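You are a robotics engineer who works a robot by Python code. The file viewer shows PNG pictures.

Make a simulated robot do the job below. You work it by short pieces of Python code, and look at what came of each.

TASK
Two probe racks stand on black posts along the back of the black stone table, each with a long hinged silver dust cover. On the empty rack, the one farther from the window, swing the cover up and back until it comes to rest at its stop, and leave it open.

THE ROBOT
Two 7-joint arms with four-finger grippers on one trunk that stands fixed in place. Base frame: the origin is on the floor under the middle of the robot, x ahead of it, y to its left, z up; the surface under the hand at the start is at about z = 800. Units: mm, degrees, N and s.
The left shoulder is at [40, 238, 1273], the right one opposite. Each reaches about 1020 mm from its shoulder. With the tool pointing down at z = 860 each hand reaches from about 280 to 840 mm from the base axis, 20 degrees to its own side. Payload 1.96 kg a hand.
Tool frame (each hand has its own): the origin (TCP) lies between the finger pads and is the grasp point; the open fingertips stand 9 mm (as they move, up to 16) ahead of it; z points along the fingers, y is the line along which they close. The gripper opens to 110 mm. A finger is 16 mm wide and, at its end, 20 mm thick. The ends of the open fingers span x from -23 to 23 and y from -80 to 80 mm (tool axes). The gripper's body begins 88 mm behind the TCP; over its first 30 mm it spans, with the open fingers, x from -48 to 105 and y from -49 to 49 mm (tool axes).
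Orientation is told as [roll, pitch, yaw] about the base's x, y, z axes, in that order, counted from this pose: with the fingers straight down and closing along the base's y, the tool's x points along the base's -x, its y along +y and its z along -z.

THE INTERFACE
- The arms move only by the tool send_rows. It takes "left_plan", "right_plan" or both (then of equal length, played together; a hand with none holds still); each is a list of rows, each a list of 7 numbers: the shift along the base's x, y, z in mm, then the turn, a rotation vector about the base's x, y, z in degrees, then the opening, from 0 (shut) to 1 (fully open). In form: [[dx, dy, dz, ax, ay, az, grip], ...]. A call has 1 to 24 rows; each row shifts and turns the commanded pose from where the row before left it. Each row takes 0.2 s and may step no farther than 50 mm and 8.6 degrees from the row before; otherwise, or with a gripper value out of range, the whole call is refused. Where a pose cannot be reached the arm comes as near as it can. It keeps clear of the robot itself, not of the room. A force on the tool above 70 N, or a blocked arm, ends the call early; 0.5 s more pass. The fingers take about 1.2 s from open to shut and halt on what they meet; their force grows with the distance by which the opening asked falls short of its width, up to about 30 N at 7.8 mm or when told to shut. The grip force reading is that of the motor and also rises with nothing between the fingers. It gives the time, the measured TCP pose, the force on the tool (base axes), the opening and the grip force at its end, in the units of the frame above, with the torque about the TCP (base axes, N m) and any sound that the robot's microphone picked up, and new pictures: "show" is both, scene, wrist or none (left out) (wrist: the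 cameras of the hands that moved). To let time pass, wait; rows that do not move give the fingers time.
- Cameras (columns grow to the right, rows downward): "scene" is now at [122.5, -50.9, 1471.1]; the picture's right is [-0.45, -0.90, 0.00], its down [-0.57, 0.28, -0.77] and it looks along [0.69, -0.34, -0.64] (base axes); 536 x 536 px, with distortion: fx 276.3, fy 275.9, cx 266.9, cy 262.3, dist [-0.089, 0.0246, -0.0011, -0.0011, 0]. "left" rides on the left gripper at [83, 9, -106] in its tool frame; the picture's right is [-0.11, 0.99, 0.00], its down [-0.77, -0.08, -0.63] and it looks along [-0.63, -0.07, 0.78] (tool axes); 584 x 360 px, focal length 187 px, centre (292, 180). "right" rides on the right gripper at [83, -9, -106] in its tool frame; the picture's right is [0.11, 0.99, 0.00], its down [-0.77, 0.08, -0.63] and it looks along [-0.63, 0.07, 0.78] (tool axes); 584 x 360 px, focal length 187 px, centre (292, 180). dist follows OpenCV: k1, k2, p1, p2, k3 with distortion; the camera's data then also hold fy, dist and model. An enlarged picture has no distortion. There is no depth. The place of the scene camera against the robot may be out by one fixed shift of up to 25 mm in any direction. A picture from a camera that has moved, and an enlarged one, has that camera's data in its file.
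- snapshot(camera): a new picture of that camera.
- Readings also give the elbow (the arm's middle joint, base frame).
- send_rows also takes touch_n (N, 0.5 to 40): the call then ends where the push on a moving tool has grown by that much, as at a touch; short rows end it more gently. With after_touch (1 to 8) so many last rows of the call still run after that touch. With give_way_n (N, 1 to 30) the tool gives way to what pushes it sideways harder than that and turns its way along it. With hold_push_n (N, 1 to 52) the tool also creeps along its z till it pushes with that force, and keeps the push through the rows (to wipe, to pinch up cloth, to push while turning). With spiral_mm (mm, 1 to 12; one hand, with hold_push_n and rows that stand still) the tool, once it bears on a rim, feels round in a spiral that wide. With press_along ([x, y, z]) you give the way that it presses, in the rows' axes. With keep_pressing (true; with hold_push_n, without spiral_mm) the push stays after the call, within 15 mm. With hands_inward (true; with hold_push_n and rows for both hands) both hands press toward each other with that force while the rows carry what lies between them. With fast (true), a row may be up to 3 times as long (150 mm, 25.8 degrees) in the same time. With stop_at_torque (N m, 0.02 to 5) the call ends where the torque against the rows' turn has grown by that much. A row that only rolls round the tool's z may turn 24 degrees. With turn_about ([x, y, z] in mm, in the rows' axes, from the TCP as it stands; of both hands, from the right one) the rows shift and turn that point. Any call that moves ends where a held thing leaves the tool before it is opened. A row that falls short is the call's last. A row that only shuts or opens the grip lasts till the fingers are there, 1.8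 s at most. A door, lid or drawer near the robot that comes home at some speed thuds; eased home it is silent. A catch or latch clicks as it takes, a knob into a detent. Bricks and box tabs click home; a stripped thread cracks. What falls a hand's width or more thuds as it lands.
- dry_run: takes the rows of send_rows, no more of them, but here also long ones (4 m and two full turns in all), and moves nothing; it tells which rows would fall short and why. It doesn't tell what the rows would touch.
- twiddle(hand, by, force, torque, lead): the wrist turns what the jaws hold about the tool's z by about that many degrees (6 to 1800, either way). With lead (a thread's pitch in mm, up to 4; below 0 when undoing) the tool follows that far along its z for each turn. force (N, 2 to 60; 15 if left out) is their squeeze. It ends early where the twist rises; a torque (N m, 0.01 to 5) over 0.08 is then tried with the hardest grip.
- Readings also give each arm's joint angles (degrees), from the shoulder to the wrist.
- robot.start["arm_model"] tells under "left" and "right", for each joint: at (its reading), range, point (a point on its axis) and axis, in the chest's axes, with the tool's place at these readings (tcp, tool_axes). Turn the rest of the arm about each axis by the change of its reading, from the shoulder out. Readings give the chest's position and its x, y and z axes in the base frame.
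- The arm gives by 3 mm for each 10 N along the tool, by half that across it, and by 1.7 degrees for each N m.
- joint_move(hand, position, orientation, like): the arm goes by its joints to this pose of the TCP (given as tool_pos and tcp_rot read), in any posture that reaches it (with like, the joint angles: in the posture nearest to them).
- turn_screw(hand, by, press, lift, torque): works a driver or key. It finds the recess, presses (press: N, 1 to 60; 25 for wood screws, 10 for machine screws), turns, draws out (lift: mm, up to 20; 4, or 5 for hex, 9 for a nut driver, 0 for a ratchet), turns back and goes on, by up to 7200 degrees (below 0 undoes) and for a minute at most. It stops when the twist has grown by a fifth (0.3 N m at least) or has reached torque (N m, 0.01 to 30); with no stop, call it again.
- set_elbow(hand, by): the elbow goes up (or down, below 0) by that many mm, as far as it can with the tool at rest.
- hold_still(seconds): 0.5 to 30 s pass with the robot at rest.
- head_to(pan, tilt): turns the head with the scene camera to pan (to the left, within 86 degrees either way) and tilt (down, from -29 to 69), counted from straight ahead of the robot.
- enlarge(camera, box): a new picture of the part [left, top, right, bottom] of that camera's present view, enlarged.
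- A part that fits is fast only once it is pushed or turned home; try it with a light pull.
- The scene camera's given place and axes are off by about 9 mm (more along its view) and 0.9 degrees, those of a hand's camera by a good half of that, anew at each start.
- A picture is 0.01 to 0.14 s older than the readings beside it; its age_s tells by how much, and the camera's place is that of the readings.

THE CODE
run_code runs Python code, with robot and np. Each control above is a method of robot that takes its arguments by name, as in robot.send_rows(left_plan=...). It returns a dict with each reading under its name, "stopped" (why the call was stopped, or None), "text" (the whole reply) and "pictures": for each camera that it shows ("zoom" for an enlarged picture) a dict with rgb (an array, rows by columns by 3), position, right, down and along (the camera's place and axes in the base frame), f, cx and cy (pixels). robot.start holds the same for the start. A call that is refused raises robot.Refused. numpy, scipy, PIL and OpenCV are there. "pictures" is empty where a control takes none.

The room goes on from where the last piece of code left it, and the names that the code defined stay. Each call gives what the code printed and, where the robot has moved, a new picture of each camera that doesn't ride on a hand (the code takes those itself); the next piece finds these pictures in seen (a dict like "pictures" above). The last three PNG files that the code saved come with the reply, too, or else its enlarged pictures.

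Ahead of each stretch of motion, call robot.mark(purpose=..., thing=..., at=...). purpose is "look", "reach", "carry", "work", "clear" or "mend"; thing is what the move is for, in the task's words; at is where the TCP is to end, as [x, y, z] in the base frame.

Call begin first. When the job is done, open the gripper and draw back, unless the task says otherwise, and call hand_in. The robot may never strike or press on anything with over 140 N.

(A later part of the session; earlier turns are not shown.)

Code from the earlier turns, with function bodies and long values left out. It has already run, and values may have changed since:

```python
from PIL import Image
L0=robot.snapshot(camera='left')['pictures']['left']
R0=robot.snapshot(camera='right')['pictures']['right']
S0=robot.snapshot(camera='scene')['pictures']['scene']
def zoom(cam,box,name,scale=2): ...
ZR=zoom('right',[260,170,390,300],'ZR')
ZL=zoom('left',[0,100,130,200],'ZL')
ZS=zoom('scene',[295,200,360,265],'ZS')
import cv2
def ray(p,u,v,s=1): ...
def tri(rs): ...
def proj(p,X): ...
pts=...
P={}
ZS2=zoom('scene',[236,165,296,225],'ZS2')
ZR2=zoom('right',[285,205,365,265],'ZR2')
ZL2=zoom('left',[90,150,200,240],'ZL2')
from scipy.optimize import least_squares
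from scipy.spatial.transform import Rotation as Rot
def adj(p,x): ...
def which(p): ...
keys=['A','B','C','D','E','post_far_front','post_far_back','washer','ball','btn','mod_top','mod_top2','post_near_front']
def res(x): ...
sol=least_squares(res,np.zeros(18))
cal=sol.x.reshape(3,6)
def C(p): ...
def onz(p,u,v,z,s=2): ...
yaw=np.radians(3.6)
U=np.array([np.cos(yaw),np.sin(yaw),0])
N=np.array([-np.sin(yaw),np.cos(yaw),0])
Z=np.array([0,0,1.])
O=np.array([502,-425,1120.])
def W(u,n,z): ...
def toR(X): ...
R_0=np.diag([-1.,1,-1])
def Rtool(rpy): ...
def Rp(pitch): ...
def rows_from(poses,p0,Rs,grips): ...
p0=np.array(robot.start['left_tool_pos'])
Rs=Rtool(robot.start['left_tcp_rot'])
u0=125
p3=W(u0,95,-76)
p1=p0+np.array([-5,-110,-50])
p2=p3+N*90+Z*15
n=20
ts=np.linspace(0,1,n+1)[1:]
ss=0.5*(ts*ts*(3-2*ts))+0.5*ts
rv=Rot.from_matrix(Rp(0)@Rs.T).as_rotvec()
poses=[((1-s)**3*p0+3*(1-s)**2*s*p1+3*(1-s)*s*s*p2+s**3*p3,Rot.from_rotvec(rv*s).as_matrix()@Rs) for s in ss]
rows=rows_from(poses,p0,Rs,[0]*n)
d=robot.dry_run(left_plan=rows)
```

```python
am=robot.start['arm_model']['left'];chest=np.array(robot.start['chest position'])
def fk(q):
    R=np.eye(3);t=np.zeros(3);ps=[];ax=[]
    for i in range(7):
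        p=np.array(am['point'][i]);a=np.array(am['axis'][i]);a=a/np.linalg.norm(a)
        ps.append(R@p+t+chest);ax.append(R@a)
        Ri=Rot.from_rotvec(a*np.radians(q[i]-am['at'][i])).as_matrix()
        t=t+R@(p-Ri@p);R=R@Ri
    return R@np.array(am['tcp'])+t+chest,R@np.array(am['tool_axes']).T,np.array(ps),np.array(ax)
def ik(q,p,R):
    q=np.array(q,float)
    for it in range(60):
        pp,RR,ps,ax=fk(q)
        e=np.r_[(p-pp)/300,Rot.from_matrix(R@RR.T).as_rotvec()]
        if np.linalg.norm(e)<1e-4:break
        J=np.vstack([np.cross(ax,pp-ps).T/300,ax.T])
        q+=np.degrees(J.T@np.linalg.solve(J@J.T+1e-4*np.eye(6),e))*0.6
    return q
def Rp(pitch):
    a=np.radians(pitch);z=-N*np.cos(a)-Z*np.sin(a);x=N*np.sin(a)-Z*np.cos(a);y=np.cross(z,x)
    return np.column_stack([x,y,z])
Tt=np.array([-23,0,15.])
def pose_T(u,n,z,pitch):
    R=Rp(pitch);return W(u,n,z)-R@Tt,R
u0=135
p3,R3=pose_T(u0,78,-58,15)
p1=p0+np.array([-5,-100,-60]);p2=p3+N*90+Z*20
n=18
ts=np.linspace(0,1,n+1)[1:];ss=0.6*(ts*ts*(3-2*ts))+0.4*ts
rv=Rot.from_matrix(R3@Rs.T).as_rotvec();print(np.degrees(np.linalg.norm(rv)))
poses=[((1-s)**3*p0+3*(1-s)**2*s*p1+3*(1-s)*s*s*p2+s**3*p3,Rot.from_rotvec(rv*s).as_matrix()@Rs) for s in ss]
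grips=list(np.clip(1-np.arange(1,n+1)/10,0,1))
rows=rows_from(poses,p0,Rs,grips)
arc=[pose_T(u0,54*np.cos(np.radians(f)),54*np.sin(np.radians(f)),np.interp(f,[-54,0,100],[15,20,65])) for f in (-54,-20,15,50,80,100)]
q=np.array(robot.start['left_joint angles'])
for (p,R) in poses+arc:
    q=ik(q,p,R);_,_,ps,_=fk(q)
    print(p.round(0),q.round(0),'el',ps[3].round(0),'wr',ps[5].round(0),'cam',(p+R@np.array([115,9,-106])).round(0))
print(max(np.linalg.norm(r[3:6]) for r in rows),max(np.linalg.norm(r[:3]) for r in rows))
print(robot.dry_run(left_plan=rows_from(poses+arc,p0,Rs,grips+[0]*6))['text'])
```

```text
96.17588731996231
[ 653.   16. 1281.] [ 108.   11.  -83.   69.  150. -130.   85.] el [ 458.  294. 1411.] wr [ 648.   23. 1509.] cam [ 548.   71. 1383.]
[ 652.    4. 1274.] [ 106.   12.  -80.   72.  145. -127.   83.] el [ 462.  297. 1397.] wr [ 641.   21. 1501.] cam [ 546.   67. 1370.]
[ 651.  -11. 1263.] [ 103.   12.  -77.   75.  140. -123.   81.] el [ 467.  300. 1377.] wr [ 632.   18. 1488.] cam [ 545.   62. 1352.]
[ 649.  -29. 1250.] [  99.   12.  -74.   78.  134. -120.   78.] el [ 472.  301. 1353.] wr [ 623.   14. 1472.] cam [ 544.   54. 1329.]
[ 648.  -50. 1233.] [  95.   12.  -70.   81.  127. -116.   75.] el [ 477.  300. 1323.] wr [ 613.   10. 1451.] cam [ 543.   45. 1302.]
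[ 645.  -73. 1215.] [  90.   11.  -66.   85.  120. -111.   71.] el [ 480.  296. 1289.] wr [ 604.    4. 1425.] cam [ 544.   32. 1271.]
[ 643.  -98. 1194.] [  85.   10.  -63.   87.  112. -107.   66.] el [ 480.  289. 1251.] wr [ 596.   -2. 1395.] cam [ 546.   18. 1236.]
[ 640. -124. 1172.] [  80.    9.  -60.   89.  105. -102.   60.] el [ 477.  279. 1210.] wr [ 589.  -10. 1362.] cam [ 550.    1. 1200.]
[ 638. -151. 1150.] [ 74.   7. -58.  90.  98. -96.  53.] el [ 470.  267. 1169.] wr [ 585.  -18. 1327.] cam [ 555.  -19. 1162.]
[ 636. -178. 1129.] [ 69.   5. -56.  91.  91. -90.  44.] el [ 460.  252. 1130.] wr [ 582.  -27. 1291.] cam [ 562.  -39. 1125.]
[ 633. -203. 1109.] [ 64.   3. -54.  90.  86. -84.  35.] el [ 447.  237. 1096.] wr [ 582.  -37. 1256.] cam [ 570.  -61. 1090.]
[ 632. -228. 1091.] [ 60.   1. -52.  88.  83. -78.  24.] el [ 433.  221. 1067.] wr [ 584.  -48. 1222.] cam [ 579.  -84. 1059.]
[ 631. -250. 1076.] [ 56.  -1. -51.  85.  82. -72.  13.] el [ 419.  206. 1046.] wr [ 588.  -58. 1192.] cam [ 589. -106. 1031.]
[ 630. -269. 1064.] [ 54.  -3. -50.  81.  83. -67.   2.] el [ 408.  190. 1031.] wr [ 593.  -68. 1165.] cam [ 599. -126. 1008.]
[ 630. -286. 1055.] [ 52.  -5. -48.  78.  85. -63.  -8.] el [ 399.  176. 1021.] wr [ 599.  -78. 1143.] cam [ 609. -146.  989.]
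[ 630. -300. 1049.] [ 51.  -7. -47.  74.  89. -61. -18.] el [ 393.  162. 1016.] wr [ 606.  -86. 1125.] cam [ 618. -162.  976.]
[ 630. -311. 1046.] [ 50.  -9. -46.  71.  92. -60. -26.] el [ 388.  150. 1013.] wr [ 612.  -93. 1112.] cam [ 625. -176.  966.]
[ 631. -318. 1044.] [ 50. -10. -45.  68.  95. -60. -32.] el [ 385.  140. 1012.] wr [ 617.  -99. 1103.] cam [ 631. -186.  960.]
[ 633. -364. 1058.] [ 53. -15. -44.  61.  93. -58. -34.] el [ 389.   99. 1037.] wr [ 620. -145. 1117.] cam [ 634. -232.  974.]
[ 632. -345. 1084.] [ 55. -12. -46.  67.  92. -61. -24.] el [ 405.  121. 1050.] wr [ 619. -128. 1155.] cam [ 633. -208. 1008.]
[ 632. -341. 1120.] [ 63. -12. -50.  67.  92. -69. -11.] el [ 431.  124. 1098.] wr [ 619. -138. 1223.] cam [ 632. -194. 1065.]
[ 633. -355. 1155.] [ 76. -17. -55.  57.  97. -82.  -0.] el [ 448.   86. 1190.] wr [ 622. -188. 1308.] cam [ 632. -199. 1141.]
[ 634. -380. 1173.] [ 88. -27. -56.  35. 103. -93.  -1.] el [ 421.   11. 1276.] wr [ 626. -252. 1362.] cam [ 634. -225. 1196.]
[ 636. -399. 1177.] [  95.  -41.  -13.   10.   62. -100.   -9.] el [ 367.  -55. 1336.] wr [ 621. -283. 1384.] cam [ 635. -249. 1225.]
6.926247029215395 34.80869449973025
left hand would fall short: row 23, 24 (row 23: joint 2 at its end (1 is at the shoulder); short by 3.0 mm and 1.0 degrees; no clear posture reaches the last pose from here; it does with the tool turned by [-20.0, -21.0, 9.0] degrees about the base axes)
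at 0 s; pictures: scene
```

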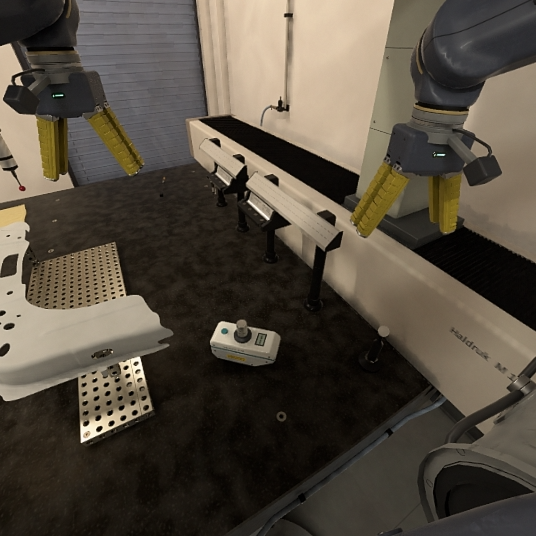

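```python
am=robot.start['arm_model']['right']
p0=np.array(robot.start['right_tool_pos']);Rs=Rtool(robot.start['right_tcp_rot'])
def rot2(v,deg):
    a=np.radians(deg);return np.array([v[0]*np.cos(a)-v[1]*np.sin(a),v[0]*np.sin(a)+v[1]*np.cos(a)])
def Rr(phi):
    a=np.radians(phi);x=N*np.cos(a)+Z*np.sin(a);return np.column_stack([x,np.cross(U,x),U])
def approach(p3,R3,n=16):
    p1=p0+np.array([10,0,-70]);p2=p3-U*60
    ts=np.linspace(0,1,n+1)[1:];ss=0.5*(ts*ts*(3-2*ts))+0.5*ts
    rv=Rot.from_matrix(R3@Rs.T).as_rotvec();print('turn',np.degrees(np.linalg.norm(rv)))
    return [((1-s)**3*p0+3*(1-s)**2*s*p1+3*(1-s)*s*s*p2+s**3*p3,Rot.from_rotvec(rv*s).as_matrix()@Rs) for s in ss]
g=np.array([0.728,-0.685])*42+np.array([0.685,0.728])*-12.5
for phi0 in (-43,-223):
    poses=approach(W(-40,*g),Rr(phi0),8)
    arc=[(W(15,*rot2(g,th)),Rr(phi0+th)) for th in range(0,181,20)]
    q=np.array(robot.start['right_joint angles'])
    for (p,R) in poses+arc:
        q=ik(q,p,R);_,_,ps,_=fk(q)
        print(p.round(0),q.round(0),'el',ps[3].round(0),'wr',ps[5].round(0),'cam',(p+R@np.array([115,-9,-106])).round(0))
    print(robot.dry_run(right_plan=rows_from(poses+arc,p0,Rs,[1]*30))['text'])
for k,v in {'baseplate_corner':[(ZS,748,78),(ZL2,402,584),(ZR,186,445)],'base2':[(ZS,808,58),(ZL2,372,603),(ZR,158,452)]}.items():
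    print(k,tri([ray(C(p),u,w,2) for p,u,w in v]))
print(tri([ray(C(S0),928,438,2),ray(C(R0),205,428,2)]))
```

```text
turn 92.06351785764467
[ 352. -396. 1213.] [  5. 129.   1. 136. 139. -71.  82.] el [  50. -582. 1553.] wr [ 323. -404. 1439.] cam [ 230. -364. 1305.]
[ 359. -397. 1188.] [ 11. 122.  -5. 142. 122. -64.  90.] el [  28. -614. 1509.] wr [ 289. -413. 1404.] cam [ 223. -364. 1258.]
[ 370. -400. 1159.] [ 22. 114. -19. 148.  97. -58. 102.] el [   7. -647. 1442.] wr [ 254. -423. 1353.] cam [ 224. -363. 1200.]
[ 386. -402. 1130.] [ 36. 108. -43. 152.  65. -52. 117.] el [  -9. -666. 1381.] wr [ 227. -431. 1291.] cam [ 235. -360. 1138.]
[ 406. -405. 1107.] [ 48. 104. -69. 153.  26. -50. 137.] el [  -9. -675. 1334.] wr [ 212. -433. 1224.] cam [ 259. -355. 1083.]
[ 427. -406. 1091.] [ 53.  99. -87. 150.  -6. -55. 160.] el [  14. -680. 1296.] wr [ 211. -431. 1162.] cam [ 290. -348. 1039.]
[ 446. -406. 1084.] [ 53.  93. -94. 146. -25. -65. 176.] el [  46. -681. 1266.] wr [ 221. -426. 1113.] cam [ 323. -341. 1011.]
[ 461. -406. 1082.] [ 51.  89. -96. 143. -32. -74. 185.] el [  72. -679. 1243.] wr [ 233. -420. 1082.] cam [ 350. -334.  997.]
[ 516. -402. 1082.] [ 55.  83. -93. 137. -27. -69. 181.] el [ 107. -674. 1224.] wr [ 288. -416. 1082.] cam [ 405. -331.  997.]
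[ 515. -390. 1092.] [ 55.  83. -91. 139. -23. -71. 199.] el [ 112. -672. 1221.] wr [ 287. -405. 1092.] cam [ 403. -295. 1039.]
[ 514. -383. 1105.] [ 54.  83. -88. 141. -20. -71. 216.] el [ 114. -672. 1221.] wr [ 287. -397. 1105.] cam [ 401. -275. 1090.]
[ 514. -380. 1120.] [ 54.  83. -86. 142. -17. -71. 234.] el [ 112. -673. 1225.] wr [ 287. -395. 1120.] cam [ 401. -275. 1145.]
[ 514. -383. 1135.] [ 54.  84. -83. 143. -15. -70. 252.] el [ 105. -675. 1231.] wr [ 287. -397. 1135.] cam [ 402. -293. 1197.]
[ 515. -391. 1148.] [ 54.  86. -81. 143. -13. -67. 271.] el [  96. -677. 1240.] wr [ 287. -405. 1148.] cam [ 405. -327. 1240.]
[ 516. -402. 1158.] [ 54.  88. -79. 143. -13. -64. 291.] el [  83. -679. 1250.] wr [ 288. -417. 1158.] cam [ 408. -374. 1268.]
[ 517. -417. 1163.] [ 54.  90. -78. 142. -14. -61. 312.] el [  71. -680. 1260.] wr [ 289. -431. 1163.] cam [ 411. -428. 1278.]
[ 517. -432. 1163.] [ 54.  92. -78. 140. -17. -58. 334.] el [  60. -681. 1268.] wr [ 290. -446. 1163.] cam [ 414. -483. 1270.]
[ 518. -446. 1158.] [ 54.  93. -79. 138. -21. -55. 356.] el [  52. -681. 1272.] wr [ 291. -460. 1158.] cam [ 417. -530. 1243.]
right hand would fall short: row 3, 4, 5, 6, 7, 8, 9, 10, 11, 12, 13, 14, 15, 16, 17, 18 (row 3: joint 4 at its end (1 is at the shoulder); short by 22.0 mm and 10.0 degrees; another posture of the arm reaches the last pose)
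turn 164.23981287894722
[ 352. -396. 1213.] [ -3. 136.   7. 137. 137. -76.  79.] el [  90. -543. 1592.] wr [ 339. -360. 1437.] cam [ 232. -366. 1308.]
[ 359. -397. 1188.] [-10. 140.  11. 145. 118. -74.  85.] el [ 132. -517. 1606.] wr [ 318. -316. 1396.] cam [ 227. -377. 1269.]
[ 370. -400. 1159.] [-22. 146.  12. 155.  92. -81. 100.] el [ 208. -476. 1608.] wr [ 285. -281. 1334.] cam [ 229. -397. 1226.]
[ 386. -402. 1130.] [ -40.  156.    6.  162.   72. -106.  123.] el [ 327. -415. 1562.] wr [ 250. -272. 1258.] cam [ 243. -425. 1189.]
[ 406. -405. 1107.] [ -61.  165.   -8.  162.   76. -149.  154.] el [ 428. -357. 1453.] wr [ 223. -292. 1183.] cam [ 269. -453. 1165.]
[ 427. -406. 1091.] [-104.  206.  -60.  156.  140. -204.  266.] el [ 435.  -73. 1157.] wr [ 213. -335. 1127.] cam [ 302. -474. 1157.]
[ 446. -406. 1084.] [-121.  204.  -76.  149.  143. -192.  260.] el [ 392.  -88. 1049.] wr [ 220. -383. 1095.] cam [ 335. -486. 1160.]
[ 461. -406. 1082.] [-130.  201.  -85.  143.  147. -188.  256.] el [ 364. -112.  998.] wr [ 233. -420. 1082.] cam [ 360. -490. 1167.]
[ 516. -402. 1082.] [-119.  203.  -81.  137.  145. -199.  252.] el [ 402.  -91. 1063.] wr [ 288. -417. 1082.] cam [ 415. -487. 1167.]
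[ 515. -390. 1092.] [-117.  205.  -80.  139.  137. -193.  265.] el [ 409.  -82. 1082.] wr [ 287. -405. 1092.] cam [ 415. -499. 1145.]
[ 514. -383. 1105.] [-115.  206.  -80.  141.  129. -186.  278.] el [ 413.  -76. 1095.] wr [ 287. -397. 1105.] cam [ 416. -504. 1120.]
[ 514. -380. 1120.] [-114.  206.  -82.  142.  120. -179.  293.] el [ 414.  -75. 1099.] wr [ 287. -395. 1120.] cam [ 415. -499. 1095.]
[ 514. -383. 1135.] [-116.  205.  -87.  143.  113. -171.  310.] el [ 411.  -79. 1089.] wr [ 287. -397. 1135.] cam [ 415. -487. 1073.]
[ 515. -391. 1148.] [-119.  204.  -93.  143.  108. -165.  330.] el [ 406.  -90. 1070.] wr [ 287. -405. 1148.] cam [ 413. -467. 1057.]
[ 516. -402. 1158.] [-123.  201.  -98.  143.  104. -160.  351.] el [ 400. -109. 1049.] wr [ 288. -417. 1158.] cam [ 412. -444. 1048.]
[ 517. -417. 1163.] [-125.  198. -101.  142.  103. -156.  372.] el [ 395. -131. 1030.] wr [ 289. -431. 1163.] cam [ 410. -418. 1048.]
[ 517. -432. 1163.] [-128.  195. -103.  140.  101. -152.  392.] el [ 389. -151. 1014.] wr [ 290. -446. 1163.] cam [ 409. -394. 1057.]
[ 518. -446. 1158.] [-129.  193. -104.  138.  100. -149.  410.] el [ 383. -167. 1001.] wr [ 291. -460. 1158.] cam [ 408. -375. 1073.]
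right hand would fall short: row 2, 3, 4, 5, 6, 7, 8, 9, 10, 11, 12, 13, 14, 15, 16, 17, 18 (row 2: joint 4 at its end (1 is at the shoulder); short by 3.0 mm and 2.0 degrees; another posture of the arm reaches the last pose)
baseplate_corner (array([ 752.06, -634.69, 1023.61]), array([0.17, 0.88, 0.99]))
base2 (array([ 752.62, -651.2 , 1025.28]), array([1.03, 2.1 , 1.18]))
(array([ 450.32, -825.87, 1082.95]), array([0.11, 0.11]))
at 0 s; pictures: scene
```

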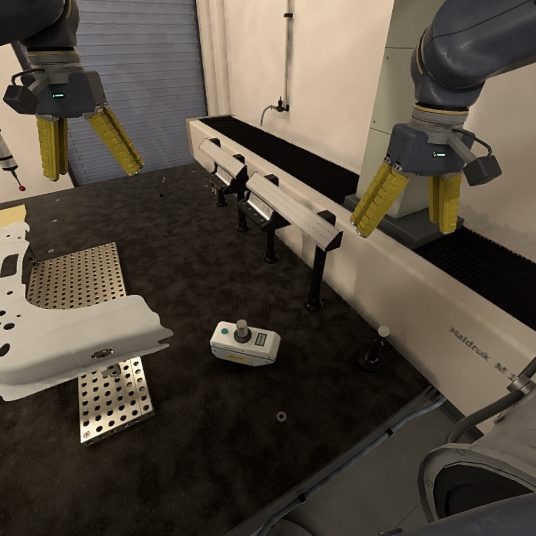

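```python
print('H text',tri([ray(C(S0),905,660,2),ray(C(R0),345,122,2)]))
# beam/bellows edge: a line along U seen by the scene and right cameras
def line2d(obs):
    rs=[]
    for p,u,v in obs:
        o,d=ray(C(p),u,v,2);o=toR(o);d=np.array([0,d@N,d@Z]);o[0]=0;rs.append((o,d/np.linalg.norm(d)))
    return tri(rs)
print('bellows edge',line2d([(ZS,590,0),(ZR,424,719),(ZL2,655,719)]))
print('beam foot',line2d([(ZL,720,0),(ZR,285,0)]))
q0=np.array(robot.start['right_joint angles'])
pPre=W(-36,*g);RPre=Rr(-223)
qPre=ik([51,89,-96,143,-32,-74,5],pPre,RPre);print(qPre)
for s in np.linspace(0,1,11):
    p,R,ps,_=fk(q0+(qPre-q0)*s);print(p.round(0),R[:,2],'x',R[:,0],'el',ps[3].round(0),'wr',ps[5].round(0))
```

```text
H text (array([ 256.34, -590.35,  951.65]), array([1.66, 1.66]))
bellows edge (array([   0.  , -228.6 ,  -99.96]), array([2.13, 0.78, 1.38]))
beam foot (array([   0.  , -147.27, -355.1 ]), array([0., 0.]))
[ 51.39  88.17 -95.64 142.39 -31.61 -73.17   4.98]
[ 349. -396. 1231.] [ 0.  0. -1.] x [-0.93  0.36 -0.  ] el [  68. -558. 1580.] wr [ 348. -396. 1459.]
[ 357. -473. 1203.] [ 0.11 -0.15 -0.98] x [-0.97  0.2  -0.14] el [  44. -584. 1551.] wr [ 332. -440. 1427.]
[ 363. -537. 1175.] [ 0.21 -0.28 -0.94] x [-0.98  0.   -0.22] el [  25. -608. 1517.] wr [ 316. -474. 1389.]
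[ 370. -585. 1148.] [ 0.31 -0.39 -0.87] x [-0.95 -0.22 -0.23] el [  11. -629. 1481.] wr [ 300. -497. 1346.]
[ 380. -615. 1122.] [ 0.41 -0.46 -0.78] x [-0.87 -0.45 -0.19] el [   3. -646. 1443.] wr [ 287. -509. 1301.]
[ 396. -625. 1100.] [ 0.53 -0.5  -0.69] x [-0.75 -0.65 -0.11] el [   1. -660. 1405.] wr [ 275. -512. 1256.]
[ 416. -615. 1082.] [ 0.66 -0.49 -0.57] x [-0.58 -0.81  0.02] el [   5. -670. 1367.] wr [ 266. -505. 1212.]
[ 438. -586. 1070.] [ 0.79 -0.42 -0.45] x [-0.39 -0.91  0.17] el [  15. -677. 1330.] wr [ 258. -490. 1172.]
[ 457. -539. 1066.] [ 0.9  -0.3  -0.31] x [-0.19 -0.92  0.34] el [  30. -681. 1297.] wr [ 252. -470. 1137.]
[ 468. -477. 1070.] [ 0.98 -0.14 -0.16] x [-0.04 -0.85  0.52] el [  51. -681. 1267.] wr [ 245. -445. 1107.]
[ 465. -405. 1082.] [1.   0.06 0.  ] x [ 0.05 -0.73  0.68] el [  75. -679. 1242.] wr [ 237. -420. 1082.]
at 0 s; pictures: none, as the robot has not moved
```

```python
from scipy.optimize import minimize
sh=np.array([40,-238.3,0])+chest
def orient(yawd,lift,roll):
    return Rot.from_euler('z',yawd,degrees=True).as_matrix()@Rot.from_euler('y',-lift,degrees=True).as_matrix()@R_0@Rot.from_euler('z',roll,degrees=True).as_matrix()
print(Rot.from_matrix(orient(3.6,0,24.7)@Rs.T).magnitude(),Rot.from_matrix(orient(3.6,90,-133)@RPre.T).magnitude())
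pPre=W(-36,*g)
def path(x,ss):
    out=[]
    for s in ss:
        p=p0+(pPre-p0)*s+3*(1-s)**2*s*x[:3]+3*(1-s)*s*s*x[3:6]
        out.append((p,orient(3.6+4*s*(1-s)*x[6],90*s,24.7-157.7*s)))
    return out
def gripw(s): return 110-40*min(1,s*1.5)
def clear(p,R,w):
    pts_=[p+R@np.array([a,b,14]) for a in(-23,23) for b in(-w/2-25,-w/2,w/2,w/2+25)]
    m=1e9
    for X in pts_:
        r=toR(X);d=np.maximum(np.maximum(np.array([-3,0,-44])-r,r-np.array([400,44,0])),0);m=min(m,np.linalg.norm(d))
    return m
sg=np.linspace(0,1,25)
dmin=np.linalg.norm(pPre-228*RPre[:,2]-sh);print(dmin)
def cost(x):
    ps=path(x,sg);P_=np.array([p for p,R in ps]);Wr=np.array([p-228*R[:,2] for p,R in ps])
    c=(np.diff(P_,axis=0)**2).sum()+0.3*(np.diff(Wr,axis=0)**2).sum()
    c+=20*(np.maximum(0,dmin-1-np.linalg.norm(Wr-sh,axis=1))**2).sum()
    c+=20*sum(max(0,19+40*(1-s)-clear(p,R,gripw(s)))**2 for (p,R),s in zip(ps,sg))
    return c
xo=minimize(cost,np.array([60,0,0,40,0,0,5.]),method='BFGS').x;print(xo)
v=np.array([0.35,0.7]+[1]*19+[0.85,0.6,0.3]);ss=np.cumsum(v)/v.sum()
poses=path(xo,ss);rows=rows_from(poses,p0,Rs,[gripw(s)/110 for s in ss])
q=q0.copy()
for (p,R),r,s in zip(poses,rows,ss):
    q=ik(q,p,R);_,_,ps,_=fk(q)
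    print(p.round(0),q.round(0),'el',ps[3].round(0),'wr',ps[5].round(0),'cam',(p+R@np.array([115,-9,-106])).round(0),round(np.linalg.norm(r[3:6]),1),round(clear(p,R,gripw(s))))
print(robot.dry_run(right_plan=rows)['text'])
arc=[(W(15,*rot2(g,th)),Rr(-223+th)) for th in range(0,181,20)]
print(robot.dry_run(right_plan=rows_from(poses[1::2]+arc,p0,Rs,[0.6]*30))['text'])
```

```text
0.0017453292519943298 2.304230075031006e-16
329.5089830121281
[  3.2   11.35 -13.75  14.86   1.17 -16.88  27.09]
[ 351. -396. 1228.] [  1. 132.   5. 132. 148. -78.  75.] el [  68. -567. 1570.] wr [ 345. -396. 1455.] cam [ 236. -371. 1331.] 4.5 146
[ 355. -395. 1222.] [  1. 128.   6. 134. 144. -78.  71.] el [  66. -585. 1549.] wr [ 338. -398. 1449.] cam [ 232. -388. 1319.] 8.8 146
[ 361. -394. 1213.] [  2. 122.   8. 135. 138. -79.  64.] el [  63. -609. 1516.] wr [ 328. -402. 1438.] cam [ 233. -412. 1301.] 12.2 139
[ 367. -394. 1205.] [  3. 117.   9. 137. 134. -81.  57.] el [  61. -631. 1478.] wr [ 319. -408. 1427.] cam [ 238. -436. 1283.] 11.7 122
[ 373. -394. 1197.] [  5. 111.  10. 138. 130. -82.  49.] el [  59. -650. 1436.] wr [ 311. -416. 1415.] cam [ 248. -458. 1265.] 11.3 104
[ 379. -393. 1188.] [  8. 104.   9. 139. 127. -85.  41.] el [  57. -666. 1389.] wr [ 304. -425. 1401.] cam [ 261. -478. 1248.] 10.8 91
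[ 385. -394. 1181.] [ 14.  96.   6. 140. 125. -90.  34.] el [  61. -678. 1327.] wr [ 298. -435. 1387.] cam [ 278. -495. 1232.] 10.4 81
[ 391. -394. 1173.] [  17.   78.   13.  140.  130. -111.   34.] el [  94. -673. 1205.] wr [ 293. -445. 1372.] cam [ 295. -510. 1217.] 9.9 75
[ 397. -394. 1165.] [  13.   71.   20.  141.  130. -116.   26.] el [ 100. -660. 1151.] wr [ 288. -454. 1356.] cam [ 314. -521. 1204.] 9.5 68
[ 403. -395. 1158.] [  11.   64.   24.  141.  129. -119.   16.] el [ 105. -642. 1104.] wr [ 283. -464. 1339.] cam [ 332. -530. 1193.] 9.1 58
[ 409. -395. 1151.] [  11.   58.   28.  141.  128. -122.    7.] el [ 110. -620. 1060.] wr [ 279. -472. 1322.] cam [ 349. -537. 1184.] 8.8 52
[ 414. -396. 1144.] [  10.   51.   31.  141.  127. -125.   -3.] el [ 115. -594. 1019.] wr [ 274. -479. 1303.] cam [ 365. -541. 1176.] 8.4 49
[ 420. -397. 1137.] [  11.   45.   34.  141.  126. -128.  -13.] el [ 122. -563.  983.] wr [ 270. -485. 1284.] cam [ 379. -544. 1171.] 8.2 45
[ 426. -398. 1130.] [  11.   38.   37.  141.  125. -131.  -22.] el [ 130. -528.  950.] wr [ 266. -489. 1265.] cam [ 390. -546. 1168.] 7.9 40
[ 431. -399. 1124.] [  12.   32.   40.  141.  124. -133.  -32.] el [ 141. -488.  921.] wr [ 261. -491. 1245.] cam [ 398. -546. 1166.] 7.8 36
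[ 436. -400. 1118.] [  13.   25.   43.  141.  123. -136.  -43.] el [ 154. -445.  898.] wr [ 256. -490. 1224.] cam [ 403. -545. 1165.] 7.8 32
[ 441. -401. 1112.] [  15.   18.   47.  142.  122. -139.  -53.] el [ 170. -398.  881.] wr [ 252. -488. 1204.] cam [ 405. -543. 1165.] 7.8 30
[ 446. -402. 1106.] [  18.   11.   51.  142.  121. -141.  -65.] el [ 190. -347.  870.] wr [ 247. -482. 1183.] cam [ 404. -540. 1166.] 7.9 28
[ 450. -402. 1101.] [  21.    4.   56.  142.  119. -144.  -77.] el [ 214. -294.  869.] wr [ 243. -474. 1162.] cam [ 399. -535. 1168.] 8.1 26
[ 455. -403. 1095.] [  25.   -4.   63.  142.  118. -147.  -90.] el [ 243. -238.  879.] wr [ 239. -463. 1140.] cam [ 392. -527. 1169.] 8.4 24
[ 458. -404. 1090.] [  31.  -11.   70.  143.  116. -149. -105.] el [ 276. -185.  901.] wr [ 237. -450. 1119.] cam [ 383. -516. 1169.] 8.7 22
[ 462. -405. 1086.] [  37.  -16.   79.  143.  115. -151. -119.] el [ 307. -144.  931.] wr [ 236. -436. 1101.] cam [ 374. -505. 1169.] 7.7 21
[ 464. -405. 1083.] [  42.  -20.   85.  143.  114. -152. -130.] el [ 329. -119.  958.] wr [ 237. -425. 1088.] cam [ 367. -495. 1168.] 5.6 20
[ 465. -405. 1082.] [  45.  -21.   89.  142.  114. -152. -135.] el [ 340. -109.  972.] wr [ 237. -420. 1082.] cam [ 364. -490. 1167.] 2.9 19
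every row is in reach
every row is in reach
at 0 s; pictures: scene
```

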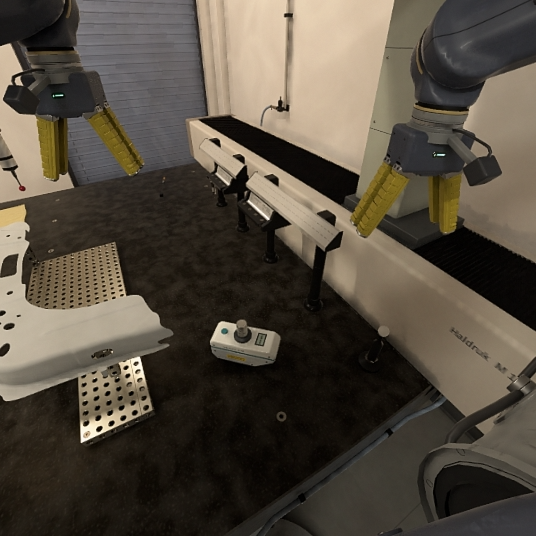

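```python
import time
AX=np.array([np.array(a)/np.linalg.norm(a) for a in am['axis']]);PT=np.array(am['point']);AT=np.array(am['at'])
KK=[np.array([[0,-a[2],a[1]],[a[2],0,-a[0]],[-a[1],a[0],0]]) for a in AX];K2=[k@k for k in KK];I3=np.eye(3)
TCP0=np.array(am['tcp']);TA=Rot.from_matrix(np.array(am['tool_axes']).T).as_matrix()
def fk(q):
    R=I3;t=np.zeros(3);ps=np.zeros((7,3));ax=np.zeros((7,3));d=np.radians(np.array(q)-AT)
    for i in range(7):
        ps[i]=R@PT[i]+t+chest;ax[i]=R@AX[i]
        Ri=I3+np.sin(d[i])*KK[i]+(1-np.cos(d[i]))*K2[i]
        t=t+R@(PT[i]-Ri@PT[i]);R=R@Ri
    return R@TCP0+t+chest,R@TA,ps,ax
def ik(q,p,R,its=4,w=np.ones(7)):
    q=np.array(q,float)
    for it in range(its):
        pp,RR,ps,ax=fk(q)
        e=np.r_[(p-pp)/300,cv2.Rodrigues(R@RR.T)[0].ravel()]
        J=np.vstack([np.cross(ax,pp-ps).T/300,ax.T])*w
        q+=np.degrees(w*(J.T@np.linalg.solve(J@J.T+1e-4*np.eye(6),e)))
    return q
def path(x,ss):
    out=[]
    for s in ss:
        b1=3*(1-s)**2*s;b2=3*(1-s)*s*s
        p=p0+(pPre-p0)*s+b1*x[:3]+b2*x[3:6]
        yw=b1*x[6]+b2*x[7];lift=90*s+(b1+b2)*x[8]
        R=Rot.from_euler('z',3.6,degrees=True).as_matrix()@Rot.from_euler('y',-lift,degrees=True).as_matrix()@Rot.from_euler('x',yw,degrees=True).as_matrix()@R_0@Rot.from_euler('z',24.7-157.7*s,degrees=True).as_matrix()
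        out.append((p,R))
    return out
def show(x,n=14,w=np.ones(7)):
    q=q0.copy();ss=np.linspace(0,1,n+1)[1:]
    for (p,R),s in zip(path(x,ss),ss):
        q=ik(q,p,R,6,w);_,_,ps,_=fk(q)
        print(p.round(0),q.round(0),'el',ps[3].round(0),'wr',ps[5].round(0),'cam',(p+R@np.array([115,-9,-106])).round(0),round(clear(p,R,gripw(s))))
sg=np.linspace(0,1,11)[1:]
def resid(x):
    q=q0.copy();r=[];pl=p0;Rl=Rs
    for (p,R),s in zip(path(x,sg),sg):
        qn=ik(q,p,R,3)
        r+=list((qn-q)*0.3)+list((p-pl)*0.6)+list(np.degrees(cv2.Rodrigues(R@Rl.T)[0].ravel())*1.0)+[8*max(0,qn[3]-142.4),3*max(0,19+40*(1-s)-clear(p,R,gripw(s)))]
        q=qn;pl=p;Rl=R
    r+=list((fk(q)[2][3]-np.array([100,-672,1330]))*0.15)
    return np.array(r)
t0=time.time()
so=least_squares(resid,np.array([30,-40,-30,30,-40,-20,5,10,0.]),max_nfev=25,diff_step=1e-3,x_scale=10);xo=so.x;print(xo,so.cost,time.time()-t0)
show(xo);print();show(xo,7,np.array([.3,.3,.3,.5,1,1,1]))
```

```text
[ 25.09 -25.86 -14.91  38.73 -54.93   6.02 -10.01  25.67  -0.9 ] 3094.125899294848 0.7095696926116943
[ 362. -402. 1217.] [  1. 128.   6. 134. 139. -77.  73.] el [  67. -584. 1550.] wr [ 337. -398. 1444.] cam [ 237. -389. 1310.] 135
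[ 375. -408. 1205.] [  2. 122.   6. 136. 130. -76.  67.] el [  63. -611. 1513.] wr [ 326. -404. 1427.] cam [ 240. -418. 1284.] 124
[ 388. -414. 1194.] [  5. 115.   6. 138. 122. -78.  60.] el [  57. -638. 1465.] wr [ 314. -414. 1409.] cam [ 249. -448. 1258.] 108
[ 400. -420. 1183.] [ 10. 107.   3. 140. 114. -80.  52.] el [  51. -661. 1405.] wr [ 303. -426. 1389.] cam [ 263. -477. 1234.] 91
[ 411. -424. 1172.] [ 28.  98. -13. 141. 108. -84.  41.] el [  45. -677. 1334.] wr [ 293. -439. 1367.] cam [ 282. -504. 1212.] 78
[ 421. -428. 1163.] [ 42. 100. -33. 142.  96. -70.  24.] el [  20. -676. 1338.] wr [ 283. -452. 1342.] cam [ 304. -528. 1193.] 68
[ 431. -431. 1153.] [ 45. 103. -43. 143.  83. -56.  11.] el [   2. -674. 1346.] wr [ 274. -464. 1315.] cam [ 328. -546. 1179.] 61
[ 439. -433. 1144.] [ 47. 104. -52. 143.  68. -44.   1.] el [  -9. -673. 1346.] wr [ 267. -474. 1286.] cam [ 352. -560. 1170.] 54
[ 447. -433. 1134.] [ 50. 105. -62. 143.  48. -36.  -3.] el [ -14. -673. 1339.] wr [ 260. -480. 1256.] cam [ 372. -567. 1166.] 47
[ 453. -431. 1125.] [ 55. 103. -72. 143.  26. -32.  -1.] el [ -14. -675. 1323.] wr [ 254. -481. 1224.] cam [ 387. -567. 1167.] 39
[ 458. -428. 1115.] [ 62. 102. -84. 143.   2. -33.   4.] el [  -8. -678. 1303.] wr [ 249. -477. 1191.] cam [ 394. -560. 1170.] 30
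[ 462. -423. 1104.] [ 65.  99. -94. 143. -17. -41.   9.] el [   6. -680. 1286.] wr [ 244. -466. 1156.] cam [ 391. -545. 1173.] 23
[ 464. -415. 1094.] [  64.   95. -101.  143.  -28.  -55.    9.] el [  35. -681. 1269.] wr [ 240. -448. 1120.] cam [ 381. -522. 1173.] 21
[ 465. -405. 1082.] [  61.   88. -105.  142.  -32.  -74.    5.] el [  76. -679. 1243.] wr [ 237. -420. 1082.] cam [ 364. -490. 1167.] 19

[ 375. -408. 1205.] [  3. 128.   1. 136. 129. -68.  61.] el [  58. -586. 1548.] wr [ 326. -404. 1427.] cam [ 240. -418. 1284.] 124
[ 400. -420. 1183.] [  9. 120.  -6. 140. 109. -60.  44.] el [  40. -621. 1497.] wr [ 303. -426. 1389.] cam [ 263. -477. 1234.] 91
[ 421. -428. 1163.] [ 18. 115. -21. 142.  86. -47.  24.] el [  17. -645. 1449.] wr [ 283. -452. 1342.] cam [ 304. -528. 1193.] 68
[ 439. -433. 1144.] [ 21. 113. -36. 143.  49. -31.  16.] el [   8. -652. 1431.] wr [ 267. -474. 1286.] cam [ 352. -560. 1170.] 54
[ 453. -431. 1125.] [ 21. 109. -47. 143.  -1. -31.  28.] el [  16. -664. 1395.] wr [ 254. -481. 1224.] cam [ 387. -567. 1167.] 39
[ 462. -423. 1104.] [ 18. 101. -54. 143. -26. -48.  24.] el [  40. -677. 1338.] wr [ 244. -466. 1156.] cam [ 391. -545. 1173.] 23
[ 465. -405. 1082.] [ 14.  88. -57. 142. -32. -72.   3.] el [  68. -679. 1235.] wr [ 237. -420. 1082.] cam [ 364. -490. 1167.] 19
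at 0 s; pictures: none, as the robot has not moved
```

```python
def resid2(x):
    q=q0.copy();r=[];pl=p0;Rl=Rs
    for (p,R),s in zip(path(x,sg),sg):
        qn=ik(q,p,R,3)
        r+=list((qn-q)*0.3)+list((p-pl)*0.6)+list(np.degrees(cv2.Rodrigues(R@Rl.T)[0].ravel())*1.0)+[12*max(0,qn[3]-142.4),3*max(0,19+40*(1-s)-clear(p,R,gripw(s))),2*max(0,30-np.hypot(qn[1]-90,qn[2]))]
        q=qn;pl=p;Rl=R
    r+=list((fk(q)[2][3]-np.array([100,-672,1330]))*0.15)
    return np.array(r)
so=least_squares(resid2,xo,max_nfev=60,diff_step=1e-3,x_scale=10);xo=so.x;print(xo,so.cost)
show(xo)
v=np.array([0.4,0.75]+[1]*21+[0.85,0.6,0.3]);ss=np.cumsum(v)/v.sum()
poses=path(xo,ss);rows=rows_from(poses,p0,Rs,[gripw(s)/110 for s in ss])
print([round(np.linalg.norm(r[3:6]),1) for r in rows])
print(robot.dry_run(right_plan=rows[:24])['text'])
print(robot.dry_run(right_plan=rows_from(poses[1::2]+arc,p0,Rs,[0.6]*30))['text'])
```

```text
[ 46.3   -2.01   5.54  26.13 -53.1   -3.62 -12.26  29.81  -2.6 ] 3351.784505541188
[ 366. -398. 1221.] [  0. 129.   7. 134. 140. -76.  73.] el [  73. -578. 1557.] wr [ 342. -392. 1448.] cam [ 241. -384. 1314.] 135
[ 381. -401. 1211.] [ -0. 124.   9. 136. 131. -76.  67.] el [  73. -601. 1526.] wr [ 334. -395. 1434.] cam [ 247. -410. 1291.] 125
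[ 395. -405. 1201.] [  0. 118.  10. 137. 123. -76.  61.] el [  71. -627. 1485.] wr [ 324. -403. 1417.] cam [ 257. -437. 1268.] 106
[ 407. -409. 1190.] [  3. 110.   9. 139. 115. -78.  52.] el [  65. -651. 1432.] wr [ 314. -414. 1398.] cam [ 271. -466. 1244.] 90
[ 417. -413. 1179.] [  9. 100.   5. 141. 109. -82.  42.] el [  60. -673. 1359.] wr [ 303. -428. 1376.] cam [ 289. -493. 1222.] 78
[ 426. -418. 1168.] [ 29.  99. -19. 142.  99. -72.  26.] el [  37. -676. 1342.] wr [ 292. -443. 1350.] cam [ 310. -518. 1201.] 69
[ 434. -421. 1157.] [ 38. 102. -35. 142.  86. -57.  11.] el [  14. -674. 1350.] wr [ 281. -457. 1323.] cam [ 333. -538. 1185.] 62
[ 441. -424. 1146.] [ 42. 104. -46. 143.  70. -44.   1.] el [  -0. -672. 1354.] wr [ 272. -469. 1292.] cam [ 356. -553. 1173.] 52
[ 446. -426. 1135.] [ 45. 105. -56. 143.  51. -35.  -4.] el [  -8. -673. 1347.] wr [ 263. -478. 1260.] cam [ 375. -562. 1167.] 43
[ 451. -426. 1124.] [ 51. 104. -69. 142.  27. -30.  -2.] el [ -11. -675. 1330.] wr [ 255. -482. 1227.] cam [ 389. -564. 1166.] 36
[ 455. -425. 1113.] [ 59. 102. -82. 142.   2. -31.   3.] el [  -9. -677. 1308.] wr [ 249. -479. 1192.] cam [ 395. -558. 1168.] 29
[ 459. -421. 1102.] [ 64.  99. -94. 142. -18. -39.   9.] el [   4. -680. 1289.] wr [ 243. -469. 1156.] cam [ 392. -545. 1171.] 24
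[ 462. -414. 1092.] [  63.   95. -100.  143.  -29.  -54.    9.] el [  32. -681. 1271.] wr [ 238. -450. 1120.] cam [ 381. -522. 1172.] 21
[ 465. -405. 1082.] [  60.   88. -105.  142.  -32.  -74.    5.] el [  76. -679. 1243.] wr [ 237. -420. 1082.] cam [ 364. -490. 1167.] 19
[np.float64(3.0), np.float64(5.6), np.float64(7.4), np.float64(7.4), np.float64(7.4), np.float64(7.4), np.float64(7.5), np.float64(7.6), np.float64(7.7), np.float64(7.8), np.float64(7.9), np.float64(8.0), np.float64(8.0), np.float64(8.1), np.float64(8.2), np.float64(8.2), np.float64(8.2), np.float64(8.3), np.float64(8.3), np.float64(8.3), np.float64(8.3), np.float64(8.4), np.float64(8.4), np.float64(7.2), np.float64(5.1), np.float64(2.6)]
every row is in reach
every row is in reach
at 0 s; pictures: scene
```

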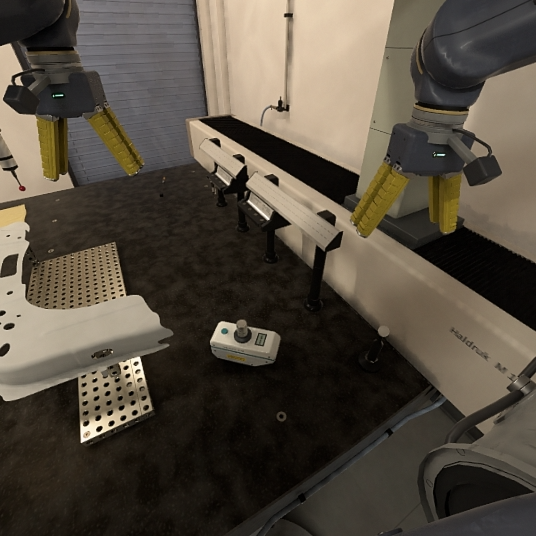

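```python
best=None
for x0 in ([70,0,-20,40,-40,-10,-45,25,0.1],[90,20,-40,60,-20,-10,-60,20,0.1],[60,-30,-60,40,-50,-20,-35,20,5]):
    so=least_squares(resid2,np.array(x0,float),max_nfev=60,x_scale=10)
    print(so.x,so.cost)
    if best is None or so.cost<best.cost:best=so
show(best.x)
print()
show(np.array([70,-10,-20,40,-55,0,-40,28,-2.]))
```

```text
[  52.33  -32.23  -28.84   32.6  -108.58   22.94  -69.95   30.18  -16.7 ] 3680.594875616001
[  44.62   54.41  -94.75  102.24  -32.16   59.57 -114.62   34.55  -24.75] 6377.247474816263
[ 29.48 -38.19 -21.72  35.16 -83.31  13.39 -40.14  28.93 -10.35] 3528.8872435274907
[ 363. -405. 1216.] [ -2. 133.   7. 135. 138. -77.  75.] el [  83. -560. 1575.] wr [ 344. -378. 1442.] cam [ 240. -382. 1310.] 129
[ 377. -414. 1203.] [ -4. 130.   8. 137. 128. -77.  72.] el [  93. -571. 1561.] wr [ 339. -372. 1424.] cam [ 246. -406. 1289.] 115
[ 389. -422. 1192.] [ -5. 127.   9. 139. 119. -78.  67.] el [  96. -590. 1537.] wr [ 332. -375. 1407.] cam [ 254. -434. 1270.] 103
[ 401. -430. 1181.] [ -5. 121.   9. 140. 111. -79.  60.] el [  91. -615. 1502.] wr [ 324. -385. 1391.] cam [ 266. -463. 1254.] 94
[ 412. -437. 1171.] [ -2. 114.   8. 141. 104. -81.  50.] el [  81. -641. 1453.] wr [ 315. -401. 1374.] cam [ 281. -492. 1238.] 83
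[ 422. -442. 1162.] [  4. 104.   4. 142.  99. -83.  38.] el [  65. -666. 1385.] wr [ 304. -419. 1356.] cam [ 300. -520. 1222.] 71
[ 431. -446. 1153.] [ 31.  97. -22. 143.  93. -82.  22.] el [  45. -679. 1324.] wr [ 293. -438. 1334.] cam [ 321. -544. 1207.] 60
[ 439. -448. 1145.] [ 35. 103. -35. 143.  77. -61.   7.] el [  17. -674. 1353.] wr [ 282. -456. 1309.] cam [ 343. -562. 1194.] 51
[ 446. -448. 1136.] [ 39. 105. -47. 143.  60. -47.  -2.] el [   1. -672. 1358.] wr [ 271. -471. 1280.] cam [ 365. -573. 1185.] 43
[ 452. -446. 1127.] [ 43. 105. -58. 142.  39. -37.  -6.] el [  -6. -673. 1349.] wr [ 262. -480. 1247.] cam [ 383. -575. 1181.] 36
[ 457. -441. 1117.] [ 50. 103. -71. 142.  14. -34.  -2.] el [  -7. -676. 1328.] wr [ 254. -482. 1211.] cam [ 393. -569. 1180.] 29
[ 461. -432. 1106.] [ 56. 100. -84. 142. -10. -39.   4.] el [   2. -679. 1303.] wr [ 246. -474. 1171.] cam [ 394. -553. 1180.] 23
[ 463. -421. 1095.] [ 57.  96. -92. 143. -26. -52.   8.] el [  29. -681. 1279.] wr [ 240. -454. 1129.] cam [ 383. -527. 1177.] 21
[ 465. -405. 1082.] [ 54.  88. -98. 142. -32. -73.   5.] el [  75. -679. 1242.] wr [ 237. -420. 1082.] cam [ 364. -490. 1167.] 19

[ 371. -399. 1216.] [ -3. 133.   8. 135. 136. -75.  76.] el [  87. -558. 1577.] wr [ 345. -373. 1441.] cam [ 245. -377. 1307.] 125
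[ 390. -403. 1203.] [ -6. 131.  10. 138. 124. -73.  75.] el [ 101. -567. 1565.] wr [ 340. -363. 1422.] cam [ 254. -396. 1281.] 107
[ 406. -408. 1191.] [ -8. 128.  11. 140. 113. -73.  71.] el [ 109. -583. 1544.] wr [ 333. -362. 1402.] cam [ 266. -420. 1260.] 91
[ 420. -413. 1179.] [ -9. 123.  12. 142. 103. -74.  66.] el [ 109. -605. 1512.] wr [ 325. -369. 1382.] cam [ 279. -446. 1240.] 77
[ 431. -417. 1169.] [ -8. 116.  11. 144.  94. -75.  58.] el [ 102. -632. 1468.] wr [ 314. -382. 1361.] cam [ 294. -473. 1221.] 66
[ 441. -422. 1159.] [ -6. 108.   8. 145.  86. -76.  46.] el [  86. -658. 1408.] wr [ 303. -399. 1339.] cam [ 312. -499. 1205.] 58
[ 448. -425. 1149.] [ 11.  95.  -5. 145.  81. -80.  30.] el [  66. -679. 1312.] wr [ 291. -417. 1314.] cam [ 332. -522. 1190.] 51
[ 454. -428. 1139.] [ 45.  97. -46. 146.  67. -66.  15.] el [  37. -680. 1309.] wr [ 280. -435. 1286.] cam [ 353. -541. 1178.] 45
[ 458. -429. 1130.] [ 44. 100. -53. 145.  48. -51.   7.] el [  19. -678. 1324.] wr [ 270. -451. 1256.] cam [ 372. -553. 1171.] 37
[ 461. -428. 1121.] [ 45. 101. -62. 144.  25. -42.   6.] el [  11. -678. 1325.] wr [ 261. -462. 1224.] cam [ 387. -558. 1168.] 30
[ 463. -426. 1112.] [ 47. 100. -71. 143.   2. -39.   9.] el [  11. -679. 1315.] wr [ 253. -466. 1190.] cam [ 394. -555. 1169.] 23
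[ 464. -422. 1102.] [ 48.  98. -79. 143. -17. -44.  12.] el [  21. -680. 1299.] wr [ 247. -462. 1156.] cam [ 393. -543. 1171.] 19
[ 465. -415. 1092.] [ 47.  94. -85. 143. -28. -56.  11.] el [  42. -681. 1276.] wr [ 241. -447. 1120.] cam [ 382. -522. 1172.] 19
[ 465. -405. 1082.] [ 44.  88. -88. 142. -32. -73.   5.] el [  74. -679. 1240.] wr [ 237. -420. 1082.] cam [ 364. -490. 1167.] 19
at 0 s; pictures: none, as the robot has not moved
```

```python
def path(x,ss):
    out=[]
    for s in ss:
        b1=3*(1-s)**2*s;b2=3*(1-s)*s*s
        p=p0+(pPre-p0)*s+b1*x[:3]+b2*x[3:6]
        yw=b1*x[6]+b2*x[7];lift=90*s+b1*x[8]+b2*x[9]
        R=Rot.from_euler('z',3.6,degrees=True).as_matrix()@Rot.from_euler('y',-lift,degrees=True).as_matrix()@Rot.from_euler('x',yw,degrees=True).as_matrix()@R_0@Rot.from_euler('z',24.7-157.7*s+b1*x[10]+b2*x[11],degrees=True).as_matrix()
        out.append((p,R))
    return out
best=None
for x0 in ([70,0,-20,60,-10,-10,0.1,10,15,15,40,30],[50,0,0.1,40,-30,-10,-10,20,5,5,50,20]):
    so=least_squares(resid2,np.array(x0,float),max_nfev=40,x_scale=10)
    print(so.x,so.cost)
    if best is None or so.cost<best.cost:best=so
xo=best.x;show(xo);print();show(xo,7,np.array([.3,.3,.3,.5,1,1,1]))
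```

```text
[  3.18 -56.69 -12.23  38.93 -63.14   8.77 -17.59  26.46   2.46  -7.13
  35.65   4.01] 3362.003274510153
[  6.77 -55.84  -9.16  37.13 -70.59   8.06 -18.07  25.27   2.84  -6.96
  35.58   3.65] 3360.352568644423
[ 359. -408. 1218.] [  3. 130.   3. 135. 138. -74.  78.] el [  59. -575. 1562.] wr [ 331. -398. 1444.] cam [ 234. -379. 1309.] 132
[ 370. -419. 1207.] [  5. 126.   2. 138. 127. -73.  77.] el [  50. -597. 1533.] wr [ 316. -405. 1428.] cam [ 233. -401. 1282.] 121
[ 380. -428. 1196.] [  8. 120.  -1. 140. 118. -73.  73.] el [  41. -623. 1494.] wr [ 303. -415. 1410.] cam [ 236. -427. 1257.] 111
[ 392. -435. 1186.] [ 14. 112.  -5. 141. 110. -75.  66.] el [  31. -648. 1443.] wr [ 292. -428. 1390.] cam [ 243. -456. 1232.] 102
[ 402. -441. 1176.] [ 25. 106. -16. 142. 103. -75.  56.] el [  20. -666. 1390.] wr [ 283. -442. 1369.] cam [ 256. -486. 1210.] 93
[ 413. -446. 1166.] [ 38. 104. -31. 143.  94. -68.  41.] el [   5. -670. 1365.] wr [ 275. -456. 1346.] cam [ 275. -515. 1189.] 85
[ 423. -448. 1156.] [ 43. 106. -42. 143.  83. -57.  26.] el [ -10. -670. 1362.] wr [ 268. -469. 1321.] cam [ 298. -541. 1173.] 74
[ 433. -449. 1146.] [ 47. 106. -51. 143.  69. -46.  14.] el [ -19. -669. 1358.] wr [ 262. -479. 1294.] cam [ 325. -561. 1162.] 62
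[ 441. -447. 1136.] [ 49. 106. -60. 142.  52. -37.   6.] el [ -22. -671. 1349.] wr [ 257. -485. 1265.] cam [ 352. -574. 1158.] 51
[ 449. -443. 1126.] [ 54. 105. -70. 142.  31. -32.   3.] el [ -20. -673. 1333.] wr [ 253. -487. 1233.] cam [ 374. -577. 1159.] 42
[ 455. -437. 1116.] [ 60. 103. -81. 142.   8. -33.   5.] el [ -15. -676. 1311.] wr [ 248. -483. 1200.] cam [ 387. -570. 1165.] 32
[ 460. -429. 1105.] [ 64. 100. -92. 143. -13. -40.   8.] el [   1. -679. 1292.] wr [ 244. -471. 1164.] cam [ 390. -553. 1171.] 24
[ 463. -418. 1094.] [ 63.  95. -99. 143. -26. -54.   9.] el [  30. -681. 1272.] wr [ 240. -450. 1125.] cam [ 381. -526. 1173.] 21
[ 465. -405. 1082.] [  60.   88. -105.  142.  -32.  -74.    5.] el [  76. -679. 1243.] wr [ 237. -420. 1082.] cam [ 364. -490. 1167.] 19

[ 370. -419. 1207.] [  5. 128.  -0. 138. 127. -69.  75.] el [  48. -586. 1549.] wr [ 316. -405. 1428.] cam [ 233. -401. 1282.] 121
[ 392. -435. 1186.] [ 12. 121.  -9. 141. 107. -62.  62.] el [  26. -620. 1498.] wr [ 292. -428. 1390.] cam [ 243. -456. 1232.] 102
[ 413. -446. 1166.] [ 20. 116. -24. 143.  86. -49.  41.] el [   5. -640. 1457.] wr [ 275. -456. 1346.] cam [ 275. -515. 1189.] 85
[ 433. -449. 1146.] [ 23. 115. -37. 143.  52. -32.  27.] el [  -1. -646. 1441.] wr [ 262. -479. 1294.] cam [ 325. -561. 1162.] 62
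[ 449. -443. 1126.] [ 22. 111. -48. 142.   4. -30.  32.] el [   9. -660. 1407.] wr [ 253. -487. 1233.] cam [ 374. -577. 1159.] 42
[ 460. -429. 1105.] [ 19. 103. -54. 143. -24. -46.  26.] el [  35. -675. 1347.] wr [ 244. -471. 1164.] cam [ 390. -553. 1171.] 24
[ 465. -405. 1082.] [ 14.  88. -57. 142. -32. -72.   3.] el [  68. -679. 1235.] wr [ 237. -420. 1082.] cam [ 364. -490. 1167.] 19
at 0 s; pictures: none, as the robot has not moved
```

```python
sf=np.linspace(0,1,201);pf=path(xo,sf)
al=np.r_[0,np.cumsum([np.degrees(Rot.from_matrix(pf[i+1][1]@pf[i][1].T).magnitude()) for i in range(200)])]
v=np.array([0.45,0.8]+[1]*21+[0.8,0.55,0.3]);ss=np.interp(np.cumsum(v)/v.sum()*al[-1],al,sf)
poses=path(xo,ss);rows=rows_from(poses,p0,Rs,[max(70,110-4*(i+1))/110 for i in range(len(ss))])
print(max(np.linalg.norm(r[3:6]) for r in rows))
d=robot.dry_run(right_plan=rows[:24])['text'];print(d)
def sv(p,name,scale=2,gam=0.7):
    im=Image.fromarray(((p['rgb']/255.)**gam*255).astype(np.uint8));im.resize((im.width*scale,im.height*scale),Image.LANCZOS).save(name+'.png')
if d.startswith('every'):
    robot.mark(purpose='reach',thing='dust cover of the empty probe rack',at=[float(a) for a in W(12,*g)])
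    r=robot.send_rows(right_plan=rows[:15],show='wrist');print(r['text'])
    R1=r['pictures']['right'];sv(R1,'R1')
```

```text
7.884719831956822
every row is in reach
t: 3.5
left_tool_pos: [653.1, 24.0, 1286.5]
left_tcp_rot: [0.0, 0.0, -21.1]
left_force: [0.7, 0.7, -0.6]
left_ft_torque: [-0.01, -0.02, 0.01]
left_grip_width: 110.2
left_finger_force: 0.0
left_joint angles: [109.2, 11.0, -85.7, 67.2, 152.8, -131.6, 85.8]
left_elbow: [450.9, 288.1, 1419.7]
right_tool_pos: [442.5, -447.9, 1133.7]
right_tcp_rot: [-54.1, -21.1, 87.6]
right_force: [-0.9, -0.1, -0.3]
right_ft_torque: [-0.01, -0.04, 0.0]
right_grip_width: 71.3
right_finger_force: 2.3
right_joint angles: [46.6, 106.7, -59.3, 142.3, 46.7, -34.6, 5.9]
right_elbow: [-21.0, -671.0, 1352.2]
right joints allow a turn about the tool's z of: [180.0, -290.0]
chest position: [0.0, 0.7, 1273.5]
chest axes: [[1.0, 0.0, 0.0], [0.0, 1.0, -0.0001], [0.0, 0.0001, 1.0]]
head pan, tilt: [-26.4, 39.6]
at 4 s; pictures: scene, R1.png
```

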